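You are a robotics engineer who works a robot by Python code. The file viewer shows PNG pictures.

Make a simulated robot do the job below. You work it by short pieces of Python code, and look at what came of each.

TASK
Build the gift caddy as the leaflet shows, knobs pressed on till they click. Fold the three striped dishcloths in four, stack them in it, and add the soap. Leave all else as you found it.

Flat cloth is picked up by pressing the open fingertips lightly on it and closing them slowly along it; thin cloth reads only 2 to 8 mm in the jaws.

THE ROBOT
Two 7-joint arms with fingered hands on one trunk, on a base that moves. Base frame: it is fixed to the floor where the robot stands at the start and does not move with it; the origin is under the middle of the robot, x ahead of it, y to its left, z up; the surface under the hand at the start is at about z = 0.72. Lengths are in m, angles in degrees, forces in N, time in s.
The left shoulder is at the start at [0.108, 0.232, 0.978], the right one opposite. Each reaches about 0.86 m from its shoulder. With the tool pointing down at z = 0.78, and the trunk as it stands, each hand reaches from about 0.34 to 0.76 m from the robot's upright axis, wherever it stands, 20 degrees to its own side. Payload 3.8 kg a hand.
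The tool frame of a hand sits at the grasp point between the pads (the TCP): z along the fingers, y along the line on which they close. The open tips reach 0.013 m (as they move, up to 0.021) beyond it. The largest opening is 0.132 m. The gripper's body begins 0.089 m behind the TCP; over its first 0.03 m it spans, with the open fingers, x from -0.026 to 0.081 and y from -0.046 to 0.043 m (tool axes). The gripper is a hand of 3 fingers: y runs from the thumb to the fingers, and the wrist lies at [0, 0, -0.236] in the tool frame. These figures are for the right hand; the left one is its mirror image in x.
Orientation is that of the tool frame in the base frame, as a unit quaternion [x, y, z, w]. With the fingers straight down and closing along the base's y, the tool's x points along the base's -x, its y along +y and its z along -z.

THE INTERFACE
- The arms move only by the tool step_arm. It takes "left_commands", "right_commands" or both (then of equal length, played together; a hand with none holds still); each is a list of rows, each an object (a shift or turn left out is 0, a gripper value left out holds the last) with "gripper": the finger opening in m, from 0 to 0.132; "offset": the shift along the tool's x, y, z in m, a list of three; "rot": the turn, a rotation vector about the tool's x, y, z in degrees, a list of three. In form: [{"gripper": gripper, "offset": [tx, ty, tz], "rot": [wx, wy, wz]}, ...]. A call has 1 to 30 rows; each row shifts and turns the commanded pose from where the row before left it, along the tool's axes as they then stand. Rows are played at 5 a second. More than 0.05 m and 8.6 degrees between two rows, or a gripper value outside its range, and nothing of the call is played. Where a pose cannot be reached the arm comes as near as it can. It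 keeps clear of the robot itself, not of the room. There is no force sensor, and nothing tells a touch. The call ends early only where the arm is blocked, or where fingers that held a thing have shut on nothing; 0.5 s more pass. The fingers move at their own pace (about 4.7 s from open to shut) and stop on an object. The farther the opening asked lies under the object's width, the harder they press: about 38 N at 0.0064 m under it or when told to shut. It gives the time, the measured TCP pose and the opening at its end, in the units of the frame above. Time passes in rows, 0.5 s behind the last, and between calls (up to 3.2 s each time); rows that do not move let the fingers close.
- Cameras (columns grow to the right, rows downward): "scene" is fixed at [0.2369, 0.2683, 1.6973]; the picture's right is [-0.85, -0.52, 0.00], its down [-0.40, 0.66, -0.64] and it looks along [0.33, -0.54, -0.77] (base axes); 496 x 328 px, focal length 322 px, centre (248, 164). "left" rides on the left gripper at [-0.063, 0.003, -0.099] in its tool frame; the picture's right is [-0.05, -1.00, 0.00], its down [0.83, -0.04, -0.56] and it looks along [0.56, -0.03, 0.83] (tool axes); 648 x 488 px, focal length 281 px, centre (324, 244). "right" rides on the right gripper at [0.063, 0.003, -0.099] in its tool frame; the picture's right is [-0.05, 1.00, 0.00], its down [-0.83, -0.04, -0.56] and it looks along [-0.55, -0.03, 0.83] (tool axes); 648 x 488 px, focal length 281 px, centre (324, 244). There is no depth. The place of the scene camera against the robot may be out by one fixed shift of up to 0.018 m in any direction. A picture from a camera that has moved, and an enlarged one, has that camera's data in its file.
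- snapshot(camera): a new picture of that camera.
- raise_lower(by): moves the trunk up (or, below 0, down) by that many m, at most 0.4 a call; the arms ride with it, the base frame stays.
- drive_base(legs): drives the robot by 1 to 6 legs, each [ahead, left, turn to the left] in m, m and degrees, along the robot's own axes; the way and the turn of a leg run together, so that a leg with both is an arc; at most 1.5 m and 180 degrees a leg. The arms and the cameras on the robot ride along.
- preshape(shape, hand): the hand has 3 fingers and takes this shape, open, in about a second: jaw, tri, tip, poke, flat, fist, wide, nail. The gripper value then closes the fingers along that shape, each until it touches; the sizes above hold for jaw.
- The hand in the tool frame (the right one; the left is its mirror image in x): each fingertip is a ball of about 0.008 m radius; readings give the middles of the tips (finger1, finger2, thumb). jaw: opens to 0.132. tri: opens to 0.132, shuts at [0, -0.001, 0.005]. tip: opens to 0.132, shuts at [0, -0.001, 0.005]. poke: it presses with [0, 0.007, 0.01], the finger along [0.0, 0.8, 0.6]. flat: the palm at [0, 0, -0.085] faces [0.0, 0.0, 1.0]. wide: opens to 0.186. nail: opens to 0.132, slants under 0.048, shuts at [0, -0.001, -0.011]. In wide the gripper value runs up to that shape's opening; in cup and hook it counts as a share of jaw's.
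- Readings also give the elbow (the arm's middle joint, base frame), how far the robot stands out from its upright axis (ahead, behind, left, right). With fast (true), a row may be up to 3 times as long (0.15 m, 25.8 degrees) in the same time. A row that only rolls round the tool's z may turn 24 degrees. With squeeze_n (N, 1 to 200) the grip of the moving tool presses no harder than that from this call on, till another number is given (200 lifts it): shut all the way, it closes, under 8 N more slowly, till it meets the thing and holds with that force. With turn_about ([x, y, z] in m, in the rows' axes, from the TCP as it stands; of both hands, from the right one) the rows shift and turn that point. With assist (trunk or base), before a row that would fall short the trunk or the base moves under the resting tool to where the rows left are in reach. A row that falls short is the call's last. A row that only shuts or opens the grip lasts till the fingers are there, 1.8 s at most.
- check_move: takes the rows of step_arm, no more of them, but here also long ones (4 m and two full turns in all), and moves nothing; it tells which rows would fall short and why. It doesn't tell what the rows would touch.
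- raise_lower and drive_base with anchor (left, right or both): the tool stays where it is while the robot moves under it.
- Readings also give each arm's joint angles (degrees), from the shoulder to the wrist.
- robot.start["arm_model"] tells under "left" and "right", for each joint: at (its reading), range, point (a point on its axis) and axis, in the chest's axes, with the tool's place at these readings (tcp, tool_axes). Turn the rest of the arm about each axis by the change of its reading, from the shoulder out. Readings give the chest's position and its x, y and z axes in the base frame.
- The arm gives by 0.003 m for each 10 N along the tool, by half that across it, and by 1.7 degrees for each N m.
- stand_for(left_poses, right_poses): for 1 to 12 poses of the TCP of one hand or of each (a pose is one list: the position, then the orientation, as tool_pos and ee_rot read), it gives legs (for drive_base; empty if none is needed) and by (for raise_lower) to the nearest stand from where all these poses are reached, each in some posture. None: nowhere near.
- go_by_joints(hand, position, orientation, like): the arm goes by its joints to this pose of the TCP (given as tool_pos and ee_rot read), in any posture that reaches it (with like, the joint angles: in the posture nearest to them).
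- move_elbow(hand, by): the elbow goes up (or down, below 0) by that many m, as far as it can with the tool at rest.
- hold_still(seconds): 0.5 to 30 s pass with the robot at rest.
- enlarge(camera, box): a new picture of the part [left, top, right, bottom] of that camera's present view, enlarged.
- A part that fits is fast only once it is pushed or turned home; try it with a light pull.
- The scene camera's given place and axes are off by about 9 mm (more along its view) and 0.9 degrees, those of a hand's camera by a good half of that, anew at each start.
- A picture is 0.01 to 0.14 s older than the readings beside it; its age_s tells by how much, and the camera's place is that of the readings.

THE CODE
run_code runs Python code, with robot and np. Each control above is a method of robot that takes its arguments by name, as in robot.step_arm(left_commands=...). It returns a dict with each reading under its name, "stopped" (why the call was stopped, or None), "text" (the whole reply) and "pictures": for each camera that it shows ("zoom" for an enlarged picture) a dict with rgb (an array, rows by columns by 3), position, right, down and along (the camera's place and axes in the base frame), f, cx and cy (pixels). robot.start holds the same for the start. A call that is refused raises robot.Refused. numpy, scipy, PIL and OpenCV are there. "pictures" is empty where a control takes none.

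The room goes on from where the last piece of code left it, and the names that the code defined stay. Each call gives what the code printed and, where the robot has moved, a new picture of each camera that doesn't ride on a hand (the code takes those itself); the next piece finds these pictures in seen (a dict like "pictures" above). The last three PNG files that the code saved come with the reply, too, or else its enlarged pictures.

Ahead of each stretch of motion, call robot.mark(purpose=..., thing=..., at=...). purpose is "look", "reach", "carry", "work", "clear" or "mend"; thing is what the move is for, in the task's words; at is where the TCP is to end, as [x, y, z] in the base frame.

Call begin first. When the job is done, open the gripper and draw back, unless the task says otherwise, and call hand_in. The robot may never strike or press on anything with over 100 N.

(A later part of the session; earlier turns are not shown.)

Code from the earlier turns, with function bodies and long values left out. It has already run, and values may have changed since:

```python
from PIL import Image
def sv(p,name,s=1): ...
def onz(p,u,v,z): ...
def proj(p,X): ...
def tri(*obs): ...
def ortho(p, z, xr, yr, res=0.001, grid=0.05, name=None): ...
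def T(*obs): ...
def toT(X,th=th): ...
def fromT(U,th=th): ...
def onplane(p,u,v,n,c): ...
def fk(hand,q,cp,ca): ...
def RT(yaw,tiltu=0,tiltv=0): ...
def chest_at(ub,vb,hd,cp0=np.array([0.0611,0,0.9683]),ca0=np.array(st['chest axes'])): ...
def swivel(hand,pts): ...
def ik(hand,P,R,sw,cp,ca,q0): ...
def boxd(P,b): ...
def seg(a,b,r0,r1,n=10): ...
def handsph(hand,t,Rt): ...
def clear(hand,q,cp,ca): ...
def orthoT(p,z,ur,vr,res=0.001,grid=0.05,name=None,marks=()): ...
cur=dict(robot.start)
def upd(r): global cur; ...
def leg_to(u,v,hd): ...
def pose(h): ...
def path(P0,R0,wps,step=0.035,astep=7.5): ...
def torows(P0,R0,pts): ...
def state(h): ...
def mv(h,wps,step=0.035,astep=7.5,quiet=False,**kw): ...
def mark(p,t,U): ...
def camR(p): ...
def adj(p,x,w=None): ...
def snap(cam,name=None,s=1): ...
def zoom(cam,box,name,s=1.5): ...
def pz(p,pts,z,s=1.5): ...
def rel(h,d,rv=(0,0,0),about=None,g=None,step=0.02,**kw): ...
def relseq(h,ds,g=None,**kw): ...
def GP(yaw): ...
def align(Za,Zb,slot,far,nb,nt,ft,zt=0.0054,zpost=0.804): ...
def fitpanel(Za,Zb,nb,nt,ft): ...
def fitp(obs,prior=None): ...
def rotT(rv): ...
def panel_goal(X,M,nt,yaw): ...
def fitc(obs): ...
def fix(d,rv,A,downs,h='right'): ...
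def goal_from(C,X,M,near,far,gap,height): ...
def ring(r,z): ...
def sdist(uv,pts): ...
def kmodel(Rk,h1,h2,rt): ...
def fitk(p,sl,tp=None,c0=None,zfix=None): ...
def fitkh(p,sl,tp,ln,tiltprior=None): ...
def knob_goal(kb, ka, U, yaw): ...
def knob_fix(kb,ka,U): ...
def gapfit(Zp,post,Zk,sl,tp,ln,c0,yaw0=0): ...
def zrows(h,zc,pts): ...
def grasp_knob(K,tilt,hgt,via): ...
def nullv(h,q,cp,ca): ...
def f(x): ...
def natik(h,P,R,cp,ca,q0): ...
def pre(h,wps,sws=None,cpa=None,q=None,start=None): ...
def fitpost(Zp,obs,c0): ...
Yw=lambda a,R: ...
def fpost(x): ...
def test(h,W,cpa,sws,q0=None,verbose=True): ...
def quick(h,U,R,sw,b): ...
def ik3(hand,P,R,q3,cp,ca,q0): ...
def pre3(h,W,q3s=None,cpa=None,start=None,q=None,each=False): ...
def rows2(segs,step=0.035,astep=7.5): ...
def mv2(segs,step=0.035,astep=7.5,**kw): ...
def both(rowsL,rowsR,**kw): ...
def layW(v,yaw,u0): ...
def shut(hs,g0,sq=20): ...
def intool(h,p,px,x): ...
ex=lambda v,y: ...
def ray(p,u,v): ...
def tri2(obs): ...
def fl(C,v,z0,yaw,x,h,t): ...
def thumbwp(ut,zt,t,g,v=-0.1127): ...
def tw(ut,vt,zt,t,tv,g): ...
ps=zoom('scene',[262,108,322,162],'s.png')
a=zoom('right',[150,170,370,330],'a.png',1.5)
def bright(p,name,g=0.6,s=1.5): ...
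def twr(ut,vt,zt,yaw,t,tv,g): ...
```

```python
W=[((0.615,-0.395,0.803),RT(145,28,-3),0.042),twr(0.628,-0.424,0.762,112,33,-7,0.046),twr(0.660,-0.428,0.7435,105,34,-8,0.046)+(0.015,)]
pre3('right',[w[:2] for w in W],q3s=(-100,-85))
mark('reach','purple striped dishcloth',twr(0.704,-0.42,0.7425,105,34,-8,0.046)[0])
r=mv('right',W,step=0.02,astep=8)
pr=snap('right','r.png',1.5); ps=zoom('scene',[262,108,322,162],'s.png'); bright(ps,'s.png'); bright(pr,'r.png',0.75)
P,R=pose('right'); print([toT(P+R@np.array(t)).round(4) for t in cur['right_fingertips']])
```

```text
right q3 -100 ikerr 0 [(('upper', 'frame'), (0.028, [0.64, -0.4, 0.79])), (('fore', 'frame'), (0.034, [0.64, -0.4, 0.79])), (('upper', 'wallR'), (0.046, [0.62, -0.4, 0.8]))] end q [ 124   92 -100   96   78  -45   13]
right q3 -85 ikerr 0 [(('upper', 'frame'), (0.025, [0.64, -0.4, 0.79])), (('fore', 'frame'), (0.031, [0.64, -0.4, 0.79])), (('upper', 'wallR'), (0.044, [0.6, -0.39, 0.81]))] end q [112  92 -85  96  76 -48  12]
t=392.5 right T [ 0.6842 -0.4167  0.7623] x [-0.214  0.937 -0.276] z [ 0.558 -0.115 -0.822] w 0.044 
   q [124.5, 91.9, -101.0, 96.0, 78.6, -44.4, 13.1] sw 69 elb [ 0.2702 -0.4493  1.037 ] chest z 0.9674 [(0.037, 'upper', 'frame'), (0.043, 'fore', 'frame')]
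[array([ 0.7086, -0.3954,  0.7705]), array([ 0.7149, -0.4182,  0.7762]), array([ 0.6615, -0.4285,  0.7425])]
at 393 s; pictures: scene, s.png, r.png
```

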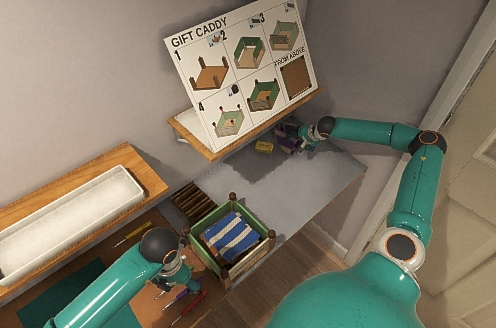

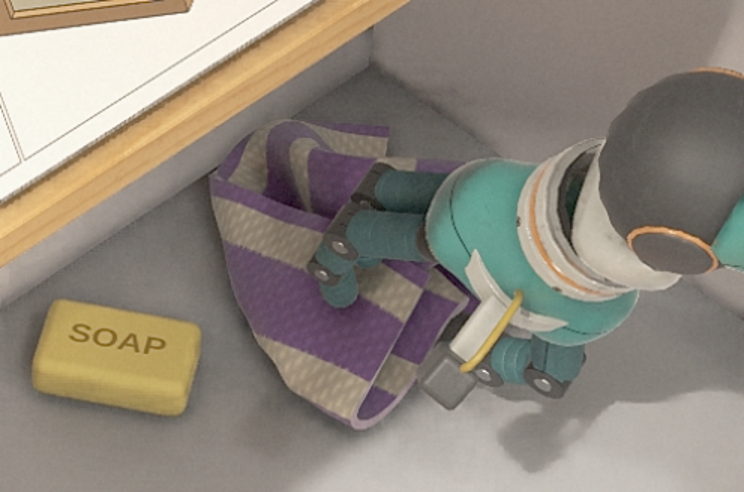

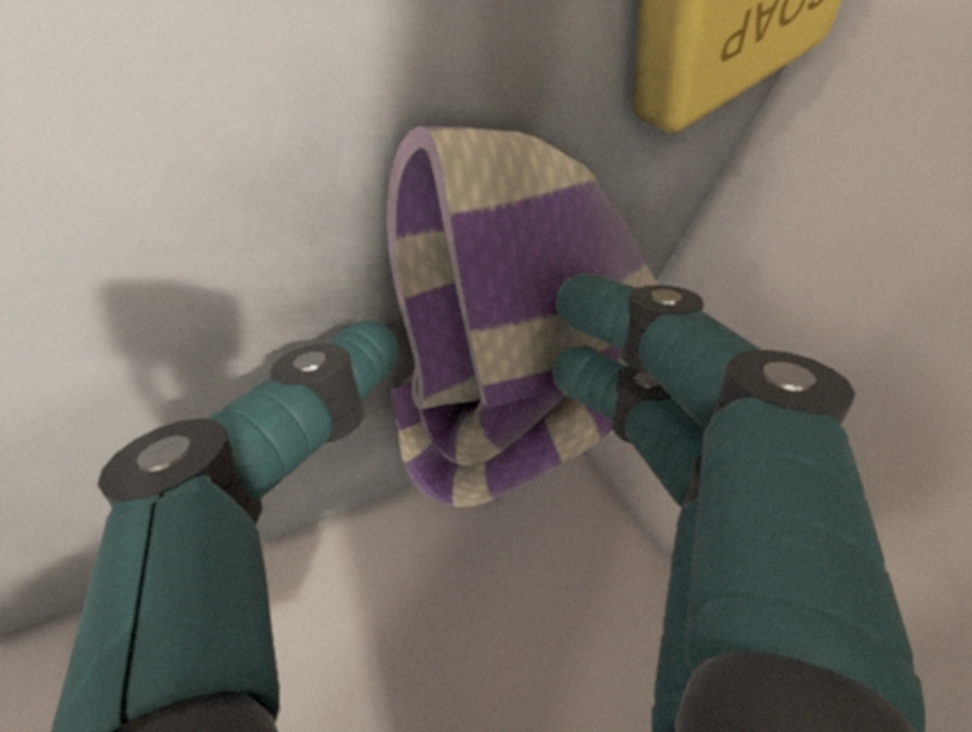

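```python
for n,p1,p2 in [('corner',(498,393),(482,403)),('white1 end',(622,320),(470,332)),('white2 start',(773,237),(453,214)),('w3 a',(685,168),(397,237)),('w3 b',(598,207),(406,297))]:
    print(n,tri2([(a,p1),(pr,p2)]))
print(tri2([(ps,(458,303)),(pr,(424,403))]))
b=zoom('right',[235,190,395,340],'b.png',1.5); bright(b,'b.png',0.65)
```

```text
corner (array([ 0.6886, -0.4346,  0.7663]), [0.0005, 0.0005])
white1 end (array([ 0.6819, -0.4117,  0.7569]), [0.0014, 0.0014])
white2 start (array([ 0.677 , -0.3837,  0.7426]), [0.0011, 0.0011])
w3 a (array([ 0.6708, -0.3988,  0.7286]), [0.0003, 0.0003])
w3 b (array([ 0.6738, -0.4154,  0.7348]), [0.0001, 0.0001])
(array([ 0.6798, -0.4425,  0.7549]), [0.0037, 0.0037])
at 393 s; pictures: b.png
```

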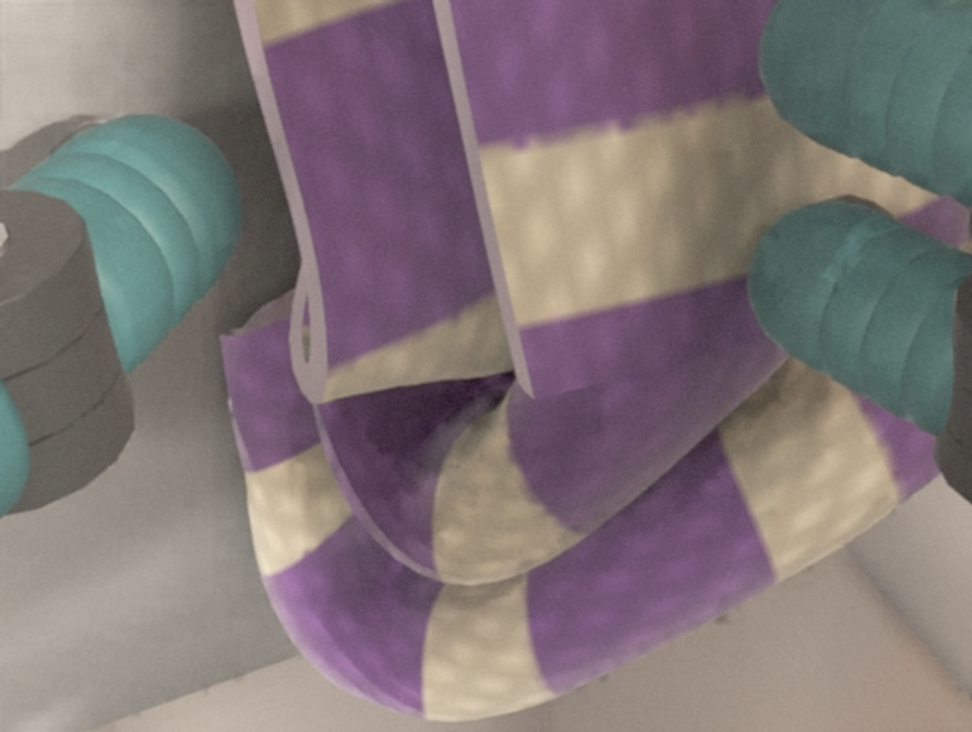

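```python
W=[twr(0.667,-0.4235,0.7485,105,34,-10,0.046),twr(0.685,-0.4205,0.7485,105,34,-11,0.044),twr(0.702,-0.418,0.750,105,34,-12,0.040)]
r=mv('right',W,step=0.007,astep=8)
pr=snap('right','r.png',1.5); ps=zoom('scene',[262,108,322,162],'s.png'); bright(ps,'s.png'); bright(pr,'r.png',0.75)
P,R=pose('right'); print([toT(P+R@np.array(t)).round(4) for t in cur['right_fingertips']])
```

```text
t=394.4 right T [ 0.7225 -0.4066  0.7665] x [-0.215  0.915 -0.342] z [ 0.559 -0.172 -0.811] w 0.0389 
   q [124.7, 84.6, -99.8, 89.8, 75.3, -47.5, 14.6] sw 70 elb [ 0.308  -0.4334  1.0339] chest z 0.9674 [(0.05, 'wrist', 'shelfR'), (0.054, 'upper', 'frame')]
[array([ 0.7452, -0.3867,  0.7718]), array([ 0.7506, -0.4089,  0.7807]), array([ 0.7016, -0.4183,  0.7486])]
at 394 s; pictures: scene, s.png, r.png
```

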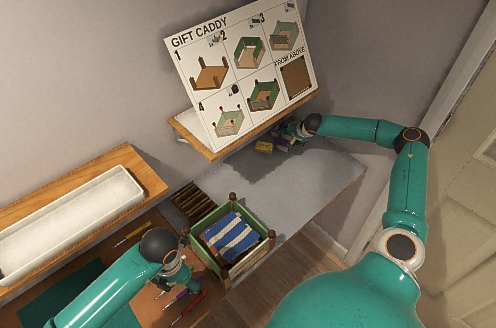

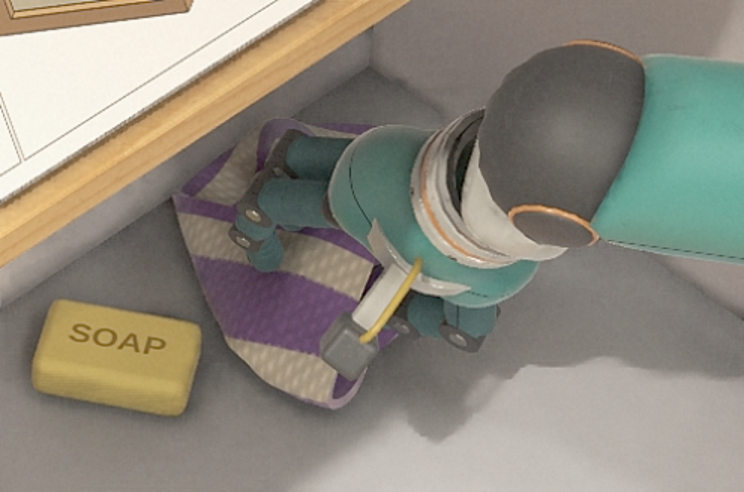

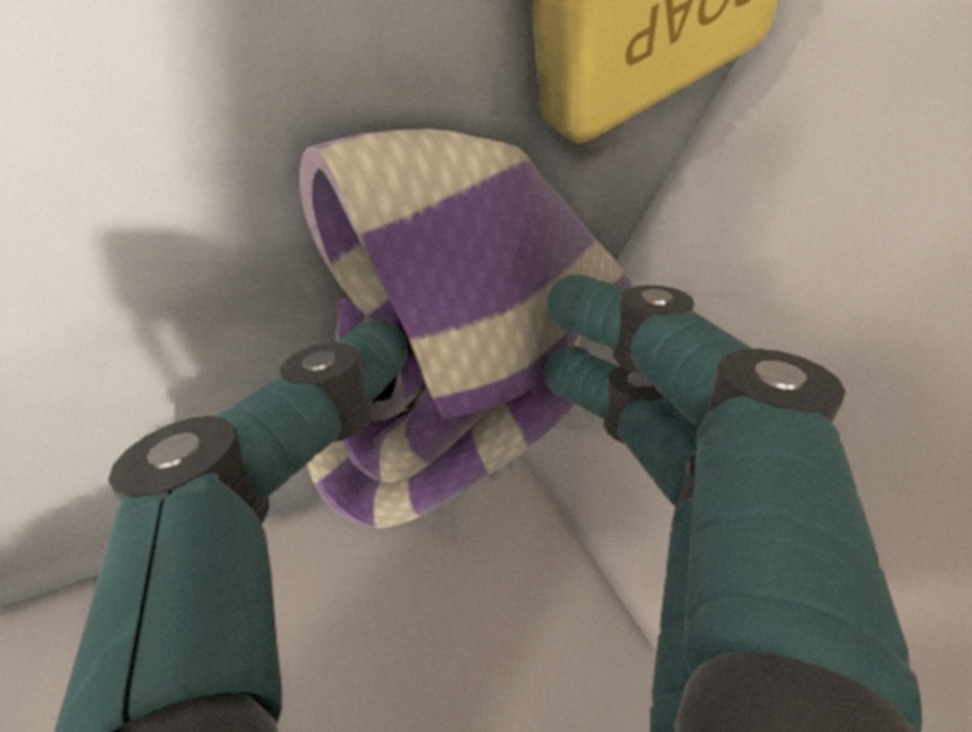

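```python
b=zoom('right',[195,165,335,305],'b.png',1.5); bright(b,'b.png',0.6)
for n,p1,p2 in [('white2 start',(368,232),None)]: pass
print(pz(pr,[(442,417),(435,399),(412,339),(366,232)],0.757))
```

```text
[[ 0.7278  -0.45121]
 [ 0.72135 -0.43846]
 [ 0.70559 -0.4071 ]
 [ 0.68801 -0.37421]]
at 394 s; pictures: b.png
```

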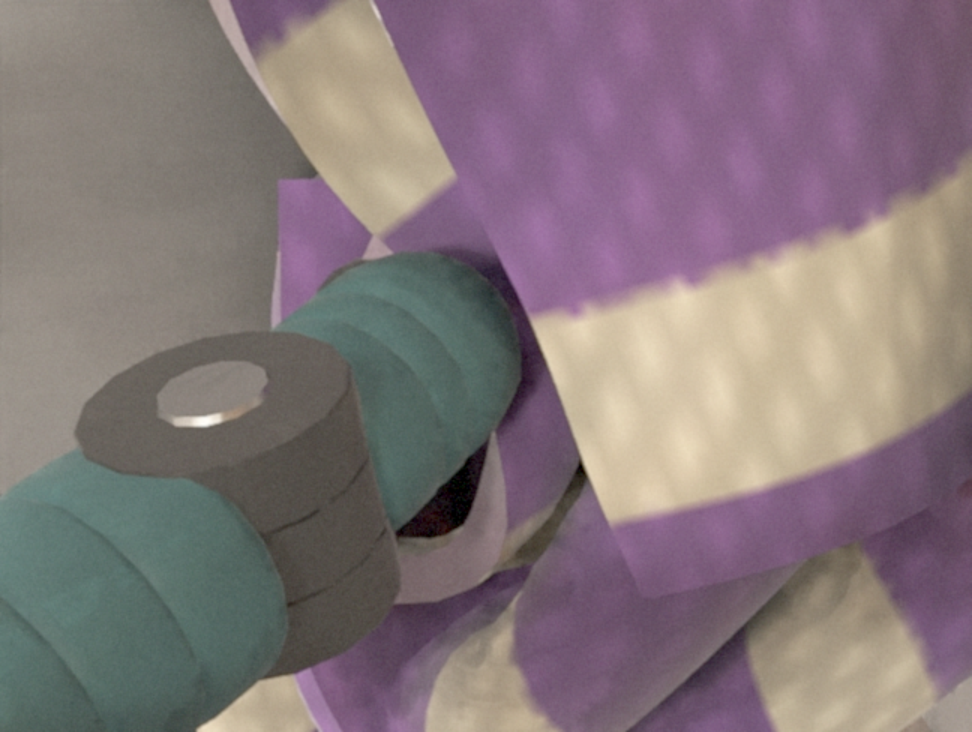

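```python
s2=zoom('scene',[280,128,304,152],'s.png'); bright(s2,'s.png',0.55)
print(tri2([(pr,(412,339)),(ps,(360,302))]),tri2([(pr,(435,399)),(ps,(373,268))]))
P,R=pose('right'); T=[P+R@np.array(t) for t in cur['right_fingertips']]
print(proj(s2,np.array(T))*1.5, proj(b,np.array(T))*1.5)
```

```text
(array([ 0.7104, -0.41  ,  0.7544]), [0.0028, 0.0028]) (array([ 0.7106, -0.4159,  0.7723]), [0.0026, 0.0026])
[[156.44715514 178.16342934]
 [218.78344231  78.96129767]
 [414.56901606 301.84119533]] [[1107.21675716  195.8073978 ]
 [1096.27383211  447.86732843]
 [ 428.7682417   353.79423654]]
at 394 s; pictures: s.png
```

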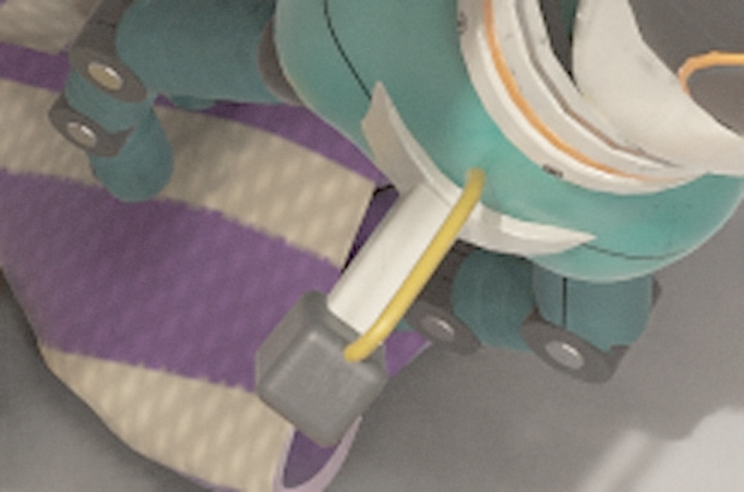

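```python
print(tri2([(b,(530,316)),(s2,(341+23,270+13))]),tri2([(b,(612,524)),(s2,(375+23,183+13))]))
print(tri2([(pr,(366,232)),(s2,(262+23,392+13))]))
```

```text
(array([ 0.7091, -0.4119,  0.752 ]), [0.0007, 0.0007]) (array([ 0.7121, -0.4224,  0.7674]), [0.0006, 0.0006])
(array([ 0.6821, -0.3612,  0.7749]), [0.003, 0.003])
at 394 s; pictures: none, as the robot has not moved
```

```python
W=[twr(0.700,-0.4165,0.7545,105,34,-12,0.040),twr(0.713,-0.4135,0.7535,105,34,-12,0.036)]
r=mv('right',W,step=0.005,astep=8)
b=zoom('right',[195,145,395,305],'b.png',1.5); bright(b,'b.png',0.6); ps=zoom('scene',[262,108,322,162],'s.png'); bright(ps,'s.png')
P,R=pose('right'); print([toT(P+R@np.array(t)).round(4) for t in cur['right_fingertips']])
```

```text
t=395.9 right T [ 0.7315 -0.4025  0.7693] x [-0.216  0.915 -0.342] z [ 0.559 -0.171 -0.811] w 0.0241 
   q [124.7, 83.0, -99.1, 87.9, 76.0, -48.0, 13.9] sw 70 elb [ 0.3164 -0.4288  1.0332] chest z 0.9674 [(0.044, 'wrist', 'shelfR'), (0.05, 'fore', 'shelfR')]
[array([ 0.7458, -0.3862,  0.7705]), array([ 0.7505, -0.4074,  0.7787]), array([ 0.7197, -0.4091,  0.7589])]
at 396 s; pictures: scene, b.png, s.png
```

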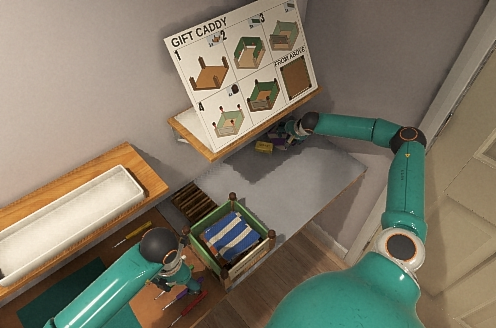

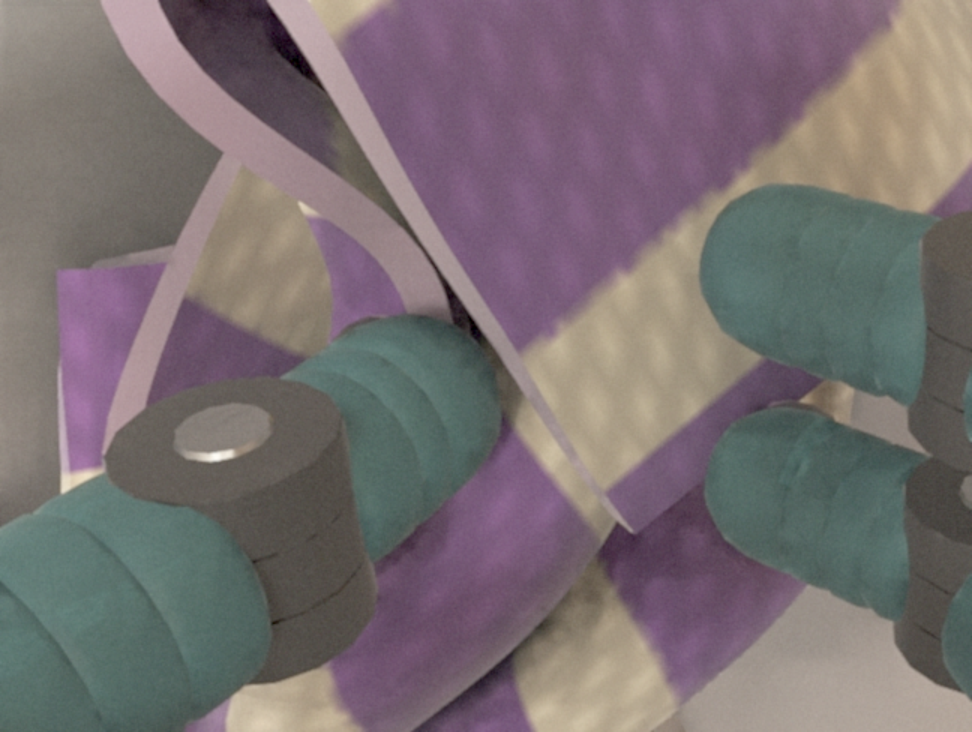

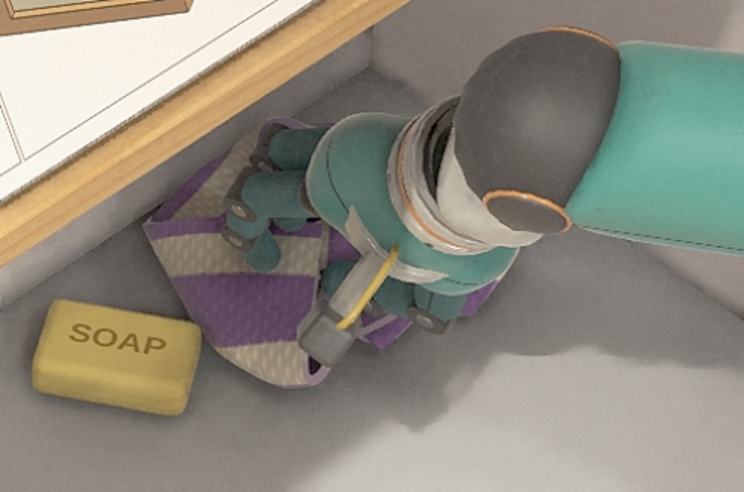

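```python
mark('mend','purple striped dishcloth: line up on the corner',twr(0.695,-0.43,0.772,105,34,-12,0.036)[0])
r=mv('right',[twr(0.703,-0.4155,0.762,105,34,-12,0.036)],step=0.007)
b1=zoom('right',[215,145,415,305],'b1.png',1.5); bright(b1,'b1.png',0.6)
P,R=pose('right'); print([toT(P+R@np.array(t)).round(4) for t in cur['right_fingertips']])
```

```text
t=396.8 right T [ 0.7226 -0.4049  0.7784] x [-0.216  0.915 -0.342] z [ 0.559 -0.171 -0.811] w 0.0311 
   q [125.4, 84.9, -98.7, 90.0, 76.1, -49.1, 13.7] sw 71 elb [ 0.3073 -0.4335  1.036 ] chest z 0.9674 [(0.039, 'wrist', 'shelfR'), (0.045, 'fore', 'shelfR')]
[array([ 0.7415, -0.3858,  0.7816]), array([ 0.7475, -0.4081,  0.7901]), array([ 0.7048, -0.4154,  0.7635])]
at 397 s; pictures: scene, b1.png
```

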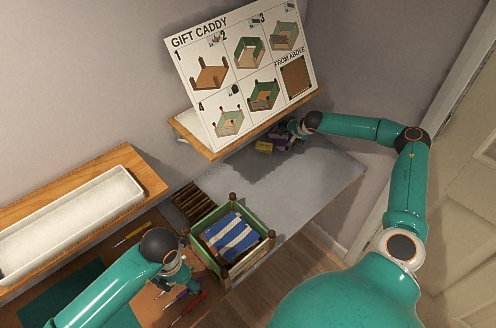

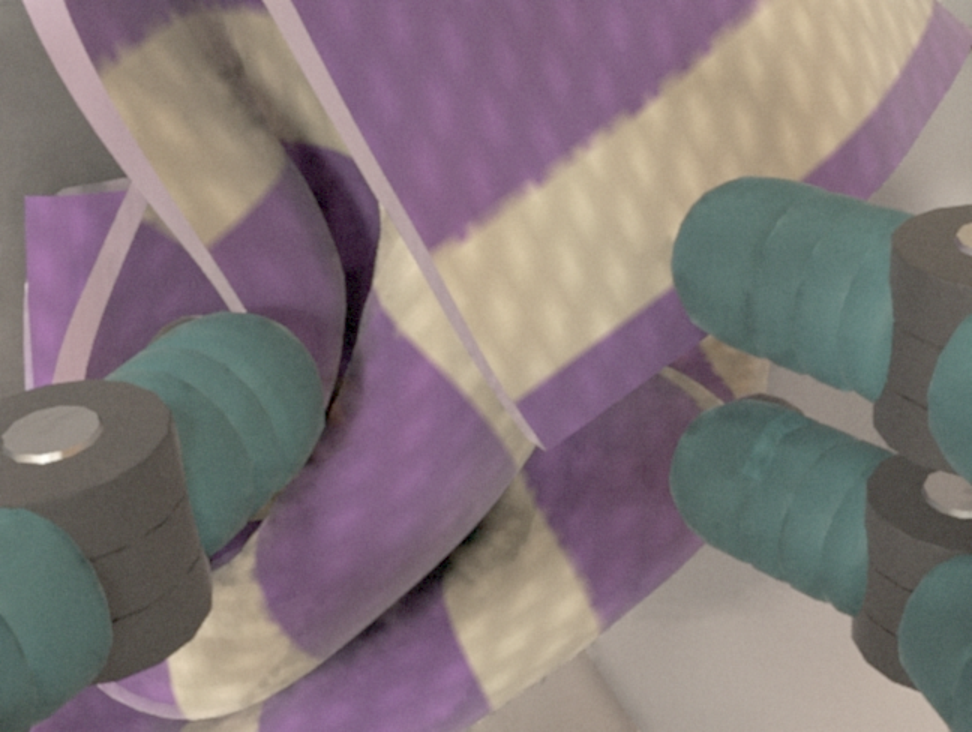

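```python
s2=zoom('scene',[276,126,300,150],'s.png'); bright(s2,'s.png',0.55)
for n,p1,p2 in [('corner',(634,532),(545,448)),('w1 start',(611,492),(516,403)),('w1 end',(523,356),(429,254))]:
    print(n,tri2([(b,p1),(b1,p2)]))
# depth from known stripe widths
for z in (0.75,0.755,0.76,0.765,0.77):
    print(z,pz(b1,[(545,448),(516,403),(429,254)],z).tolist())
T=[P+R@np.array(t) for t in cur['right_fingertips']]
print(proj(s2,np.array(T))*1.5)
```

```text
corner (array([ 0.745 , -0.4263,  0.7676]), [0.0015, 0.0015])
w1 start (array([ 0.7344, -0.4134,  0.7708]), [0.0019, 0.0019])
w1 end (array([ 0.7151, -0.3897,  0.7729]), [0.0021, 0.0021])
0.75 [[0.76311, -0.44852], [0.7537, -0.43747], [0.73112, -0.40964]]
0.755 [[0.75735, -0.44206], [0.74844, -0.4316], [0.72707, -0.40526]]
0.76 [[0.75159, -0.4356], [0.74318, -0.42572], [0.72302, -0.40088]]
0.765 [[0.74582, -0.42913], [0.73792, -0.41985], [0.71897, -0.39649]]
0.77 [[0.74006, -0.42267], [0.73267, -0.41398], [0.71492, -0.39211]]
[[252.52262874 195.88957584]
 [313.47383301  95.62349314]
 [483.12833718 288.6344463 ]]
at 397 s; pictures: s.png
```

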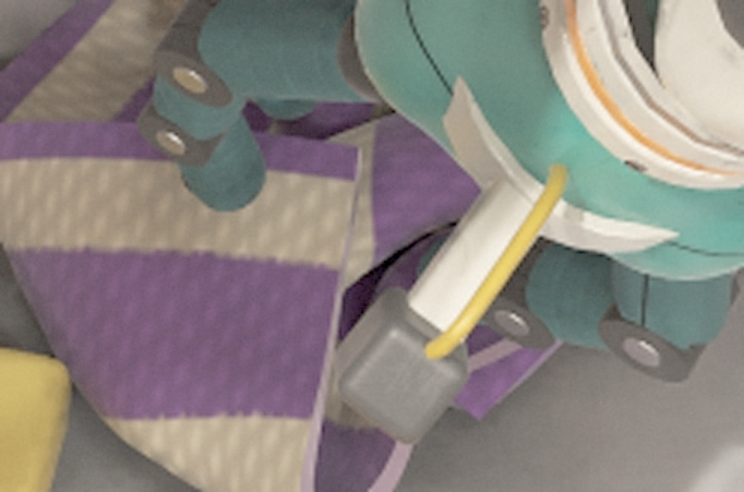

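```python
o=np.array([25,17])
for n,p1,p2 in [('corner',(545,448),(357,148)),('w1 start',(516,403),(355,180)),('w1 end',(429,254),(337,270))]:
    print(n,tri2([(b1,p1),(s2,np.array(p2)+o)]), pz(s2,[np.array(p2)+o],0.765))
print(pz(s2,[np.array((308,420))+o,np.array((100,125))+o,np.array((0,125))+o],0.755))
pr=snap('right','r.png',1.5); bright(pr,'r.png',0.7)
```

```text
corner (array([ 0.7351, -0.4169,  0.7744]), [0.0001, 0.0001]) [[ 0.74109 -0.42445]]
w1 start (array([ 0.731 , -0.4122,  0.7715]), [0.0001, 0.0001]) [[ 0.73509 -0.41756]]
w1 end (array([ 0.7236, -0.4013,  0.7594]), [0.0001, 0.0001]) [[ 0.72012 -0.39669]]
[[ 0.70171 -0.37062]
 [ 0.78677 -0.39831]
 [ 0.80029 -0.38311]]
at 397 s; pictures: r.png
```

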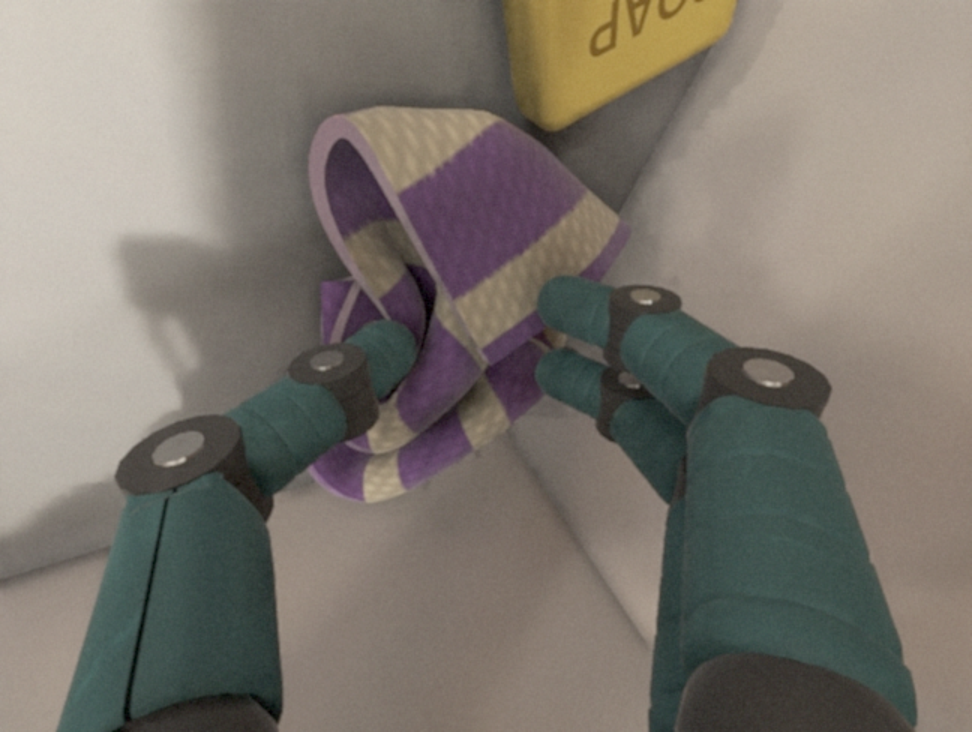

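```python
def curve_tri(pa,A,pb,B):
    B=np.array(B,float); Bs=np.concatenate([np.linspace(B[i],B[i+1],20) for i in range(len(B)-1)])
    for x in A:
        res=[(tri2([(pa,x),(pb,y)]),y) for y in Bs]
        best=min(res,key=lambda r:r[0][1][0]); print(x,best[1].round(),best[0])
curve_tri(b1,[(375,290),(400,335),(440,375),(480,420),(517,467)],s2,[np.array(p)+o for p in [(373,255),(373,200),(374,150),(377,120)]])
print(tri2([(b1,(207,247)),(s2,np.array((372,428))+o)]))
```

```text
(375, 290) [398. 272.] (array([ 0.7375, -0.4295,  0.7337]), [0.0003, 0.0003])
(400, 335) [398. 272.] (array([ 0.7149, -0.4012,  0.7701]), [0.0003, 0.0003])
(440, 375) [399. 162.] (array([ 0.7724, -0.4702,  0.7127]), [0.0, 0.0])
(480, 420) [399. 165.] (array([ 0.7474, -0.4382,  0.7512]), [0.0, 0.0])
(517, 467) [401. 146.] (array([ 0.7415, -0.4303,  0.766 ]), [0.0, 0.0])
(array([ 0.6363, -0.3022,  0.8652]), [0.0077, 0.0077])
at 397 s; pictures: none, as the robot has not moved
```

```python
W=[((0.708,-0.410,0.786),RT(130,33,-6),0.036),((0.700,-0.414,0.788),RT(160,31,2),0.038),((0.706,-0.415,0.783),RT(190,29,8),0.040)]
G=((0.741,-0.408,0.770),RT(190,28,10),0.040)
pre3('right',[w[:2] for w in W]+[G[:2]],q3s=(-100,-85),each=True)
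```

```text
[ 0.708 -0.41   0.786] [ 127   88 -100   89   86  -48  -17] sw 71 (0.033, 'wrist', 'shelfR')
     [ 0.7   -0.414  0.788] [ 127   89 -100   85  101  -48  -58] sw 71 (0.028, 'wrist', 'shelfR')
     [ 0.706 -0.415  0.783] [ 126   87 -100   77  113  -49  -96] sw 70 (0.024, 'wrist', 'shelfR')
     [ 0.741 -0.408  0.77 ] [ 124   79 -100   65  120  -51 -102] sw 68 (0.028, 'wrist', 'shelfR')
right q3 -100 ikerr 0 [(('wrist', 'shelfR'), (0.024, [0.71, -0.42, 0.78])), (('fore', 'shelfR'), (0.03, [0.71, -0.42, 0.78])), (('wrist', 'leaflet'), (0.042, [0.7, -0.41, 0.79]))] end q [ 124   79 -100   65  120  -51 -102]
     [ 0.708 -0.41   0.786] [116  88 -85  90  83 -52 -18] sw 77 (0.033, 'wrist', 'shelfR')
     [ 0.7   -0.414  0.788] [116  90 -85  85  96 -52 -57] sw 77 (0.028, 'wrist', 'shelfR')
     [ 0.706 -0.415  0.783] [115  87 -85  77 107 -53 -94] sw 77 (0.024, 'wrist', 'shelfR')
     [ 0.741 -0.408  0.77 ] [115  79 -85  65 111 -55 -99] sw 77 (0.028, 'wrist', 'shelfR')
right q3 -85 ikerr 0 [(('wrist', 'shelfR'), (0.024, [0.71, -0.42, 0.78])), (('fore', 'shelfR'), (0.03, [0.71, -0.42, 0.78])), (('upper', 'frame'), (0.039, [0.7, -0.41, 0.79]))] end q [115  79 -85  65 111 -55 -99]
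at 397 s; pictures: none, as the robot has not moved
```

```python
mark('reach','purple striped dishcloth',G[0])
r=mv('right',W,step=0.02,astep=9)
pr=snap('right','r.png',1.5); bright(pr,'r.png',0.7)
b2=zoom('right',[225,170,425,330],'b2.png',1.5); bright(b2,'b2.png',0.6)
P,R=pose('right'); print([toT(P+R@np.array(t)).round(4) for t in cur['right_fingertips']])
```

```text
Traceback (most recent call last):
  File "code262", line 2, in <module>
    r=mv('right',W,step=0.02,astep=9)
  File "code17", line 31, in mv
    r=upd(robot.step_arm(**{h+'_commands':rows[i:i+30]},**kw))
          ~~~~~~~~~~~~~~^^^^^^^^^^^^^^^^^^^^^^^^^^^^^^^^^^^^^
Refused: row 4 steps farther than a row can; nothing moved
at 397 s; pictures: scene
```

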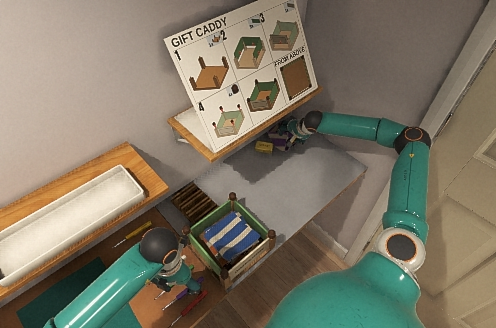

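```python
r=mv('right',W,step=0.02,astep=8.3)
pr=snap('right','r.png',1.5); bright(pr,'r.png',0.7)
b2=zoom('right',[225,170,425,330],'b2.png',1.5); bright(b2,'b2.png',0.6)
P,R=pose('right'); print([toT(P+R@np.array(t)).round(4) for t in cur['right_fingertips']])
```

```text
t=399.8 right T [ 0.7062 -0.4156  0.7831] x [-0.861 -0.103 -0.498] z [ 0.486  0.119 -0.866] w 0.04 
   q [121.6, 87.1, -93.8, 77.3, 109.9, -50.9, -95.1] sw 73 elb [ 0.2957 -0.4411  1.03  ] chest z 0.9675 [(0.023, 'wrist', 'shelfR'), (0.029, 'fore', 'shelfR')]
[array([ 0.694 , -0.3887,  0.7741]), array([ 0.7152, -0.3864,  0.7855]), array([ 0.7124, -0.4441,  0.7781])]
at 400 s; pictures: scene, r.png, b2.png
```

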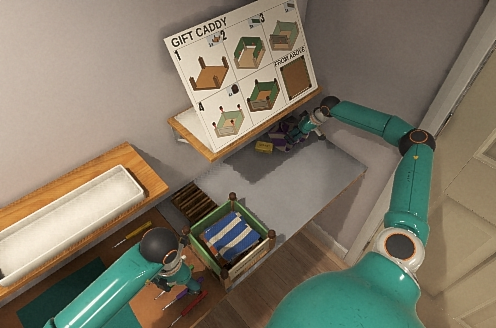

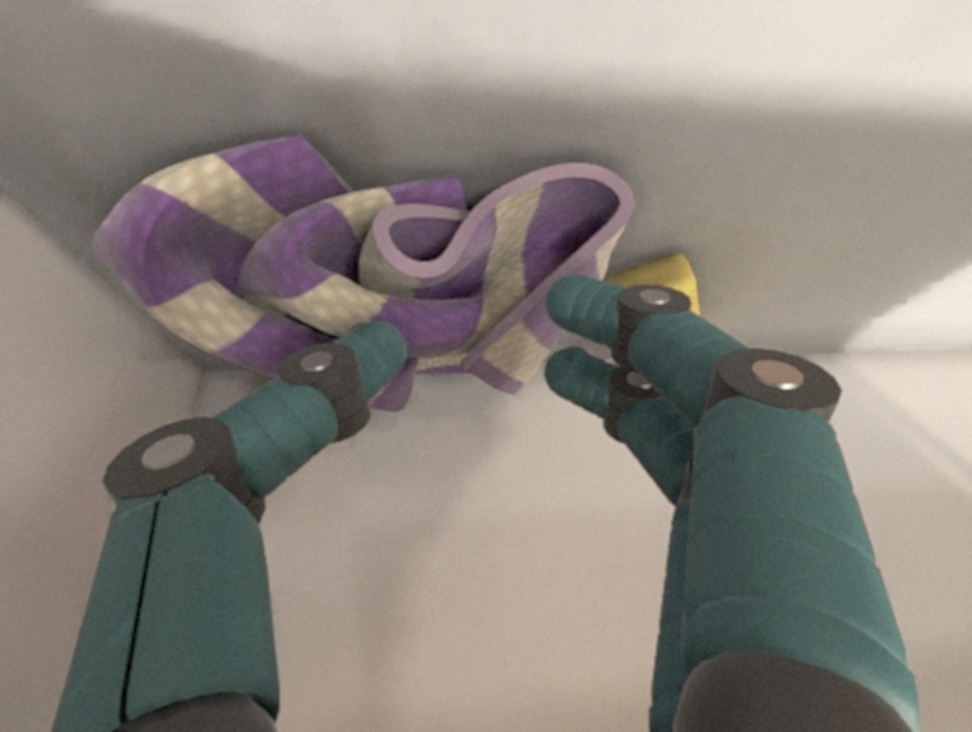

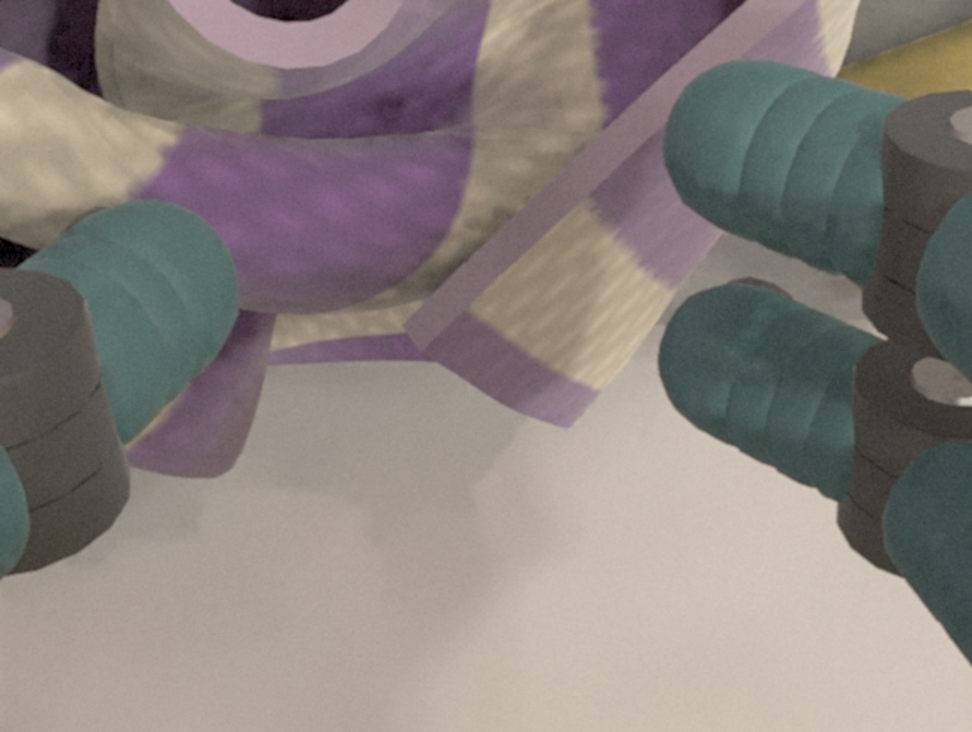

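```python
for n,p1,p2 in [('corner',(545,448),(424,350)),('w1 start',(516,403),(470,312)),('w1 end',(429,254),(590,197)),('roll w4 crease',(375,290),(470,130))]:
    print(n,tri2([(b1,p1),(b2,p2)]))
curve_tri(b1,[(400,335),(440,375),(480,420),(517,467)],b2,[(472,130),(466,190),(445,245),(400,285),(340,308)])
curve_tri(b1,[(262,525),(258,570),(280,625),(320,662)],b2,[(183,128),(165,160),(135,197),(100,230)])
```

```text
corner (array([ 0.7342, -0.4162,  0.7746]), [0.0005, 0.0005])
w1 start (array([ 0.7299, -0.411 ,  0.772 ]), [0.0005, 0.0005])
w1 end (array([ 0.7199, -0.3977,  0.7631]), [0.0005, 0.0005])
roll w4 crease (array([ 0.7221, -0.4105,  0.7528]), [0.0011, 0.0011])
(400, 335) [464. 196.] (array([ 0.7226, -0.4114,  0.7603]), [0.0, 0.0])
(440, 375) [446. 242.] (array([ 0.7257, -0.4135,  0.7647]), [0.0001, 0.0001])
(480, 420) [394. 287.] (array([ 0.7316, -0.4193,  0.767 ]), [0.0, 0.0])
(517, 467) [340. 308.] (array([ 0.7373, -0.4258,  0.768 ]), [0.0014, 0.0014])
(262, 525) [180. 133.] (array([ 0.7141, -0.4423,  0.7577]), [0.0, 0.0])
(258, 570) [163. 162.] (array([ 0.7117, -0.4436,  0.763 ]), [0.0, 0.0])
(280, 625) [118. 213.] (array([ 0.7131, -0.448 ,  0.7682]), [0.0, 0.0])
(320, 662) [100. 230.] (array([ 0.7159, -0.4506,  0.7709]), [0.0021, 0.0021])
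at 400 s; pictures: none, as the robot has not moved
```

```python
b3=zoom('right',[270,95,440,255],'b3.png',1.5); bright(b3,'b3.png',0.6)
print(b3['rgb'].shape)
print(tri2([(b1,(98,70)),(pr,(541,183))]),tri2([(b1,(207,247)),(pr,(495,205))]),tri2([(b1,(285,145)),(pr,(489,252))]))
```

```text
(488, 648, 3)
(array([ 0.6939, -0.3942,  0.7328]), [0.0047, 0.0047]) (array([ 0.7017, -0.4092,  0.7392]), [0.0079, 0.0079]) (array([ 0.7199, -0.4064,  0.7328]), [0.0005, 0.0005])
at 400 s; pictures: b3.png
```

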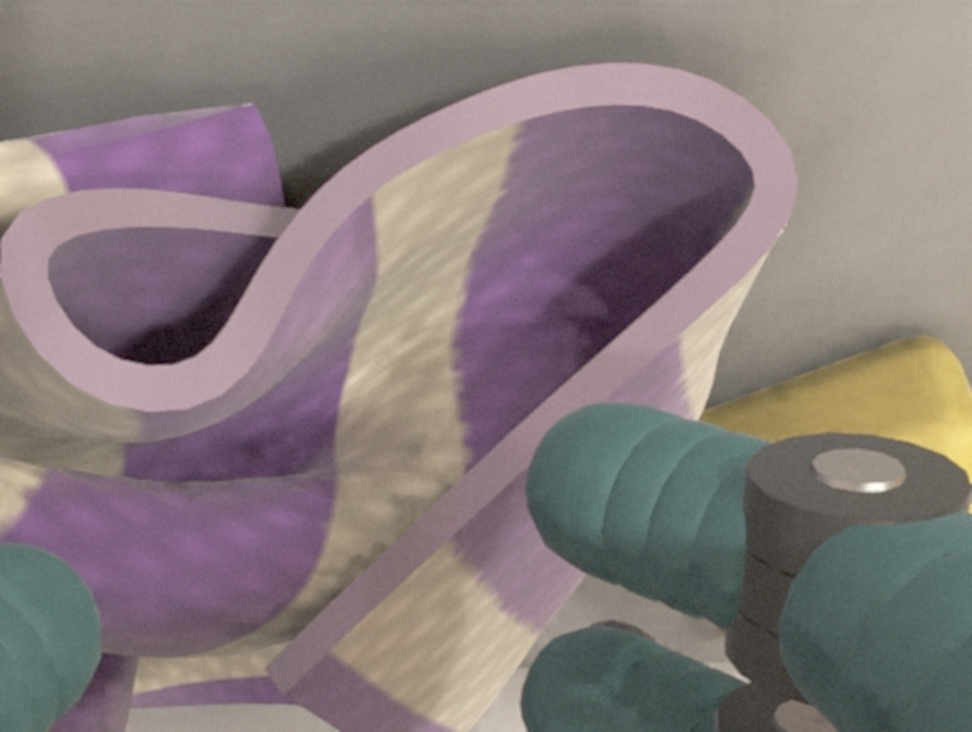

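```python
W=[twr(0.700,-0.412,0.772,190,29,8,0.036),twr(0.697,-0.396,0.755,190,29,8,0.036),twr(0.703,-0.392,0.7465,190,29,8,0.036),twr(0.719,-0.388,0.7455,190,29,8,0.036)+(0.006,)]
for w in W: print(np.round(w[0],4))
r=mv('right',W,step=0.012)
pr=snap('right','r.png',1.5); bright(pr,'r.png',0.7)
ps=zoom('scene',[262,108,322,162],'s.png'); bright(ps,'s.png')
P,R=pose('right'); print([toT(P+R@np.array(t)).round(4) for t in cur['right_fingertips']])
```

```text
[ 0.694  -0.3858  0.7769]
[ 0.691  -0.3698  0.7599]
[ 0.697  -0.3658  0.7514]
[ 0.713  -0.3618  0.7504]
t=401.9 right T [ 0.7129 -0.362   0.7506] x [-0.861 -0.11  -0.496] z [ 0.484  0.118 -0.867] w 0.0353 
   q [119.7, 84.1, -94.3, 84.5, 101.8, -46.0, -83.3] sw 71 elb [ 0.3097 -0.435   1.021 ] chest z 0.9675 [(0.051, 'wrist', 'shelfR'), (0.052, 'upper', 'frame')]
[array([ 0.7009, -0.3385,  0.7417]), array([ 0.7217, -0.3342,  0.7541]), array([ 0.7199, -0.3884,  0.7459])]
at 402 s; pictures: scene, r.png, s.png
```

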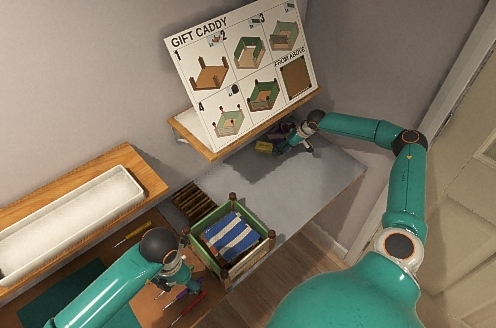

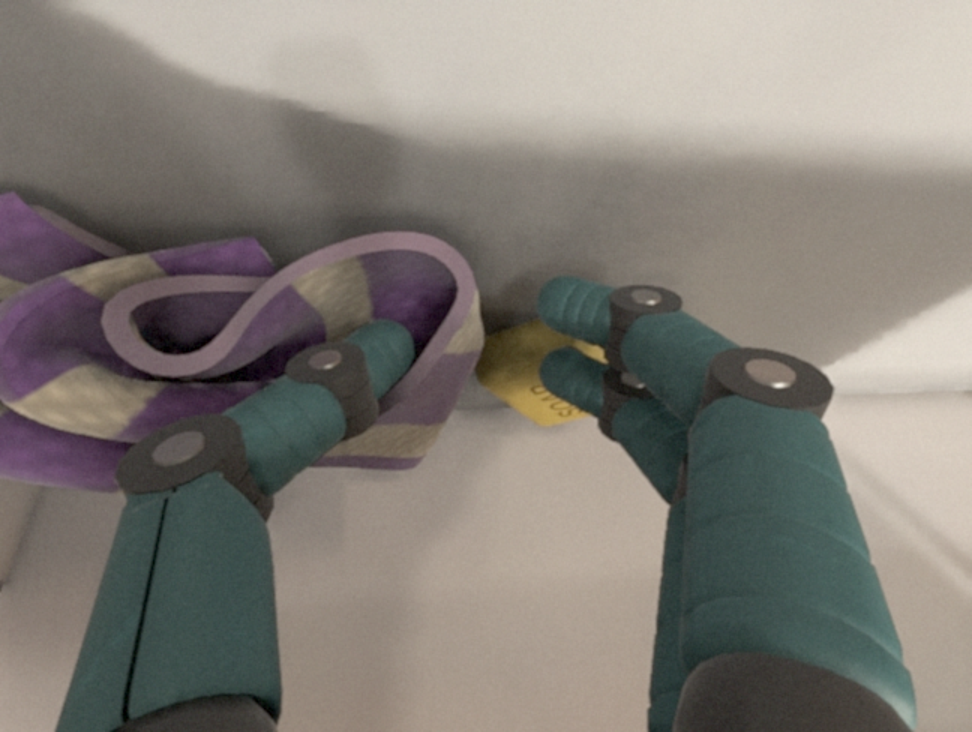

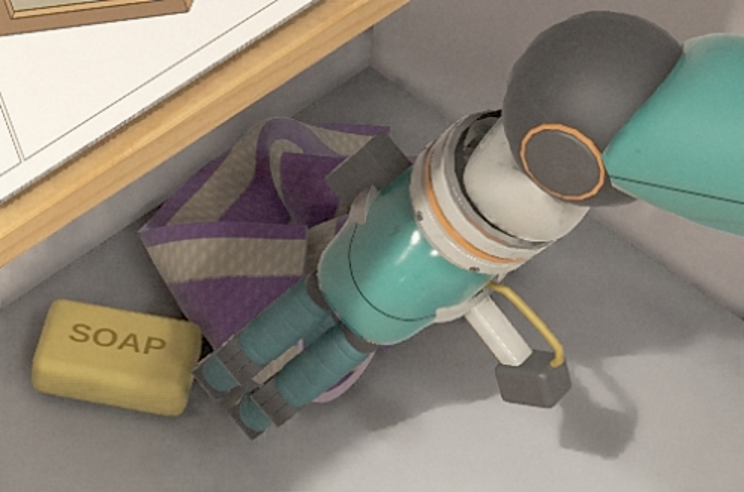

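```python
W=[twr(0.728,-0.385,0.748,190,29,8,0.036),twr(0.734,-0.382,0.757,190,28,8,0.036),twr(0.737,-0.379,0.766,190,27,8,0.036)]
r=mv('right',W,step=0.006)
pr=snap('right','r.png',1.5); bright(pr,'r.png',0.7)
ps=zoom('scene',[262,108,322,162],'s.png'); bright(ps,'s.png')
P,R=pose('right'); print([toT(P+R@np.array(t)).round(4) for t in cur['right_fingertips']])
```

```text
t=403.5 right T [ 0.7309 -0.3524  0.771 ] x [-0.877 -0.106 -0.468] z [ 0.455  0.127 -0.881] w 0.0353 
   q [123.5, 80.1, -95.0, 78.5, 105.5, -51.1, -85.3] sw 72 elb [ 0.3309 -0.4216  1.028 ] chest z 0.9671 [(0.023, 'wrist', 'shelfR'), (0.027, 'fore', 'shelfR')]
[array([ 0.7186, -0.3288,  0.7627]), array([ 0.7398, -0.3246,  0.7745]), array([ 0.7378, -0.3787,  0.7658])]
at 404 s; pictures: scene, r.png, s.png
```

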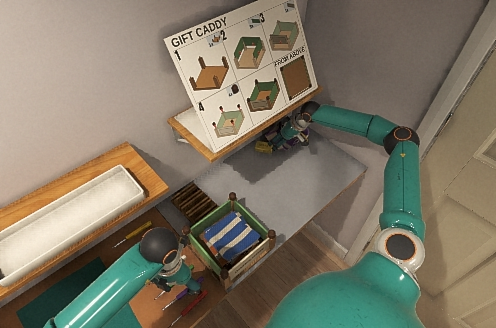

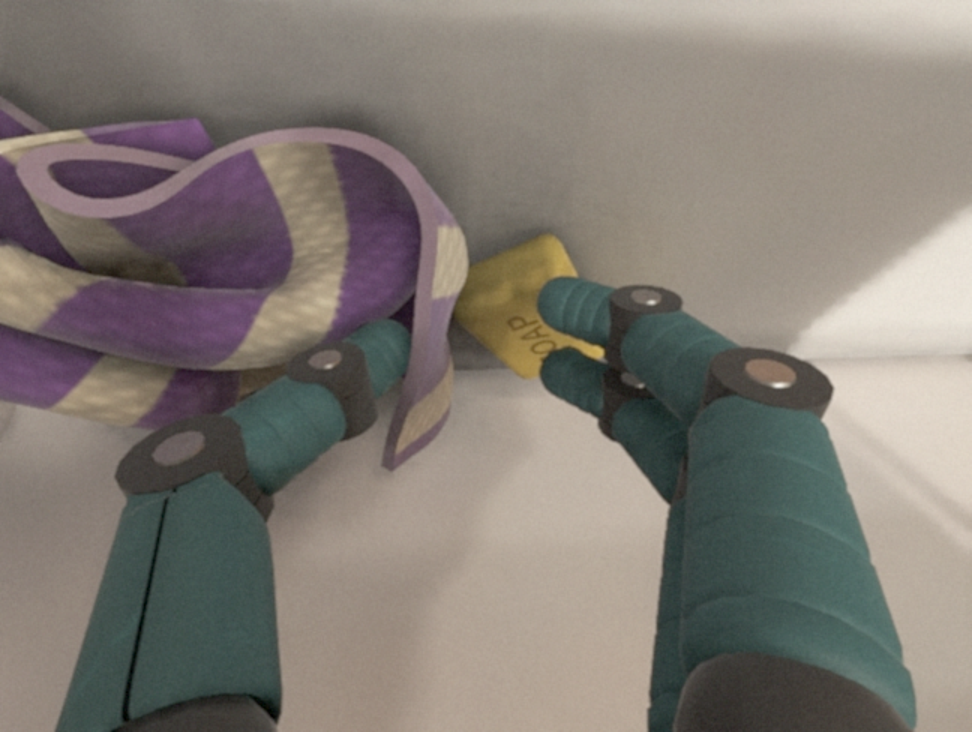

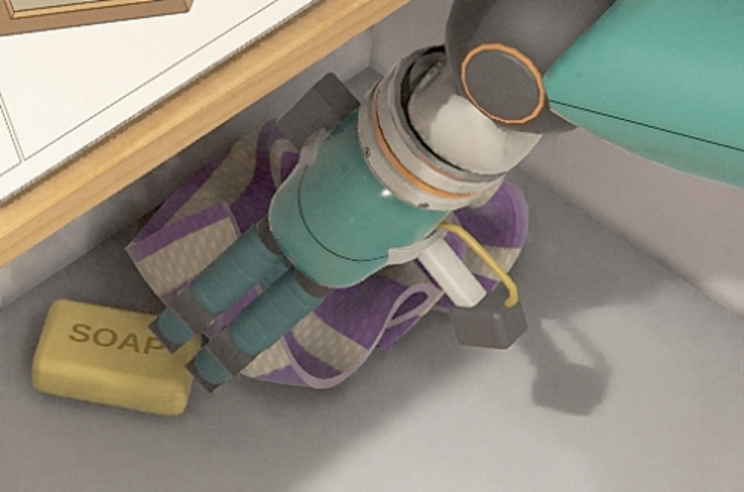

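```python
X,res=tri2([(pr,(392,467)),(ps,(228+9,203+6))]); print(X,res, R.T@(fromT(X)-P), cur['right_fingertips'])
b3=zoom('right',[230,180,400,330],'b3.png',1.5); bright(b3,'b3.png',0.6)
```

```text
[ 0.7652 -0.3794  0.7932] [0.0008, 0.0008] [-0.03758615 -0.03050306 -0.00740434] [[0.0122, 0.0246, 0.0047], [-0.0124, 0.0262, 0.0045], [-0.0008, -0.0274, 0.0044]]
at 404 s; pictures: b3.png
```

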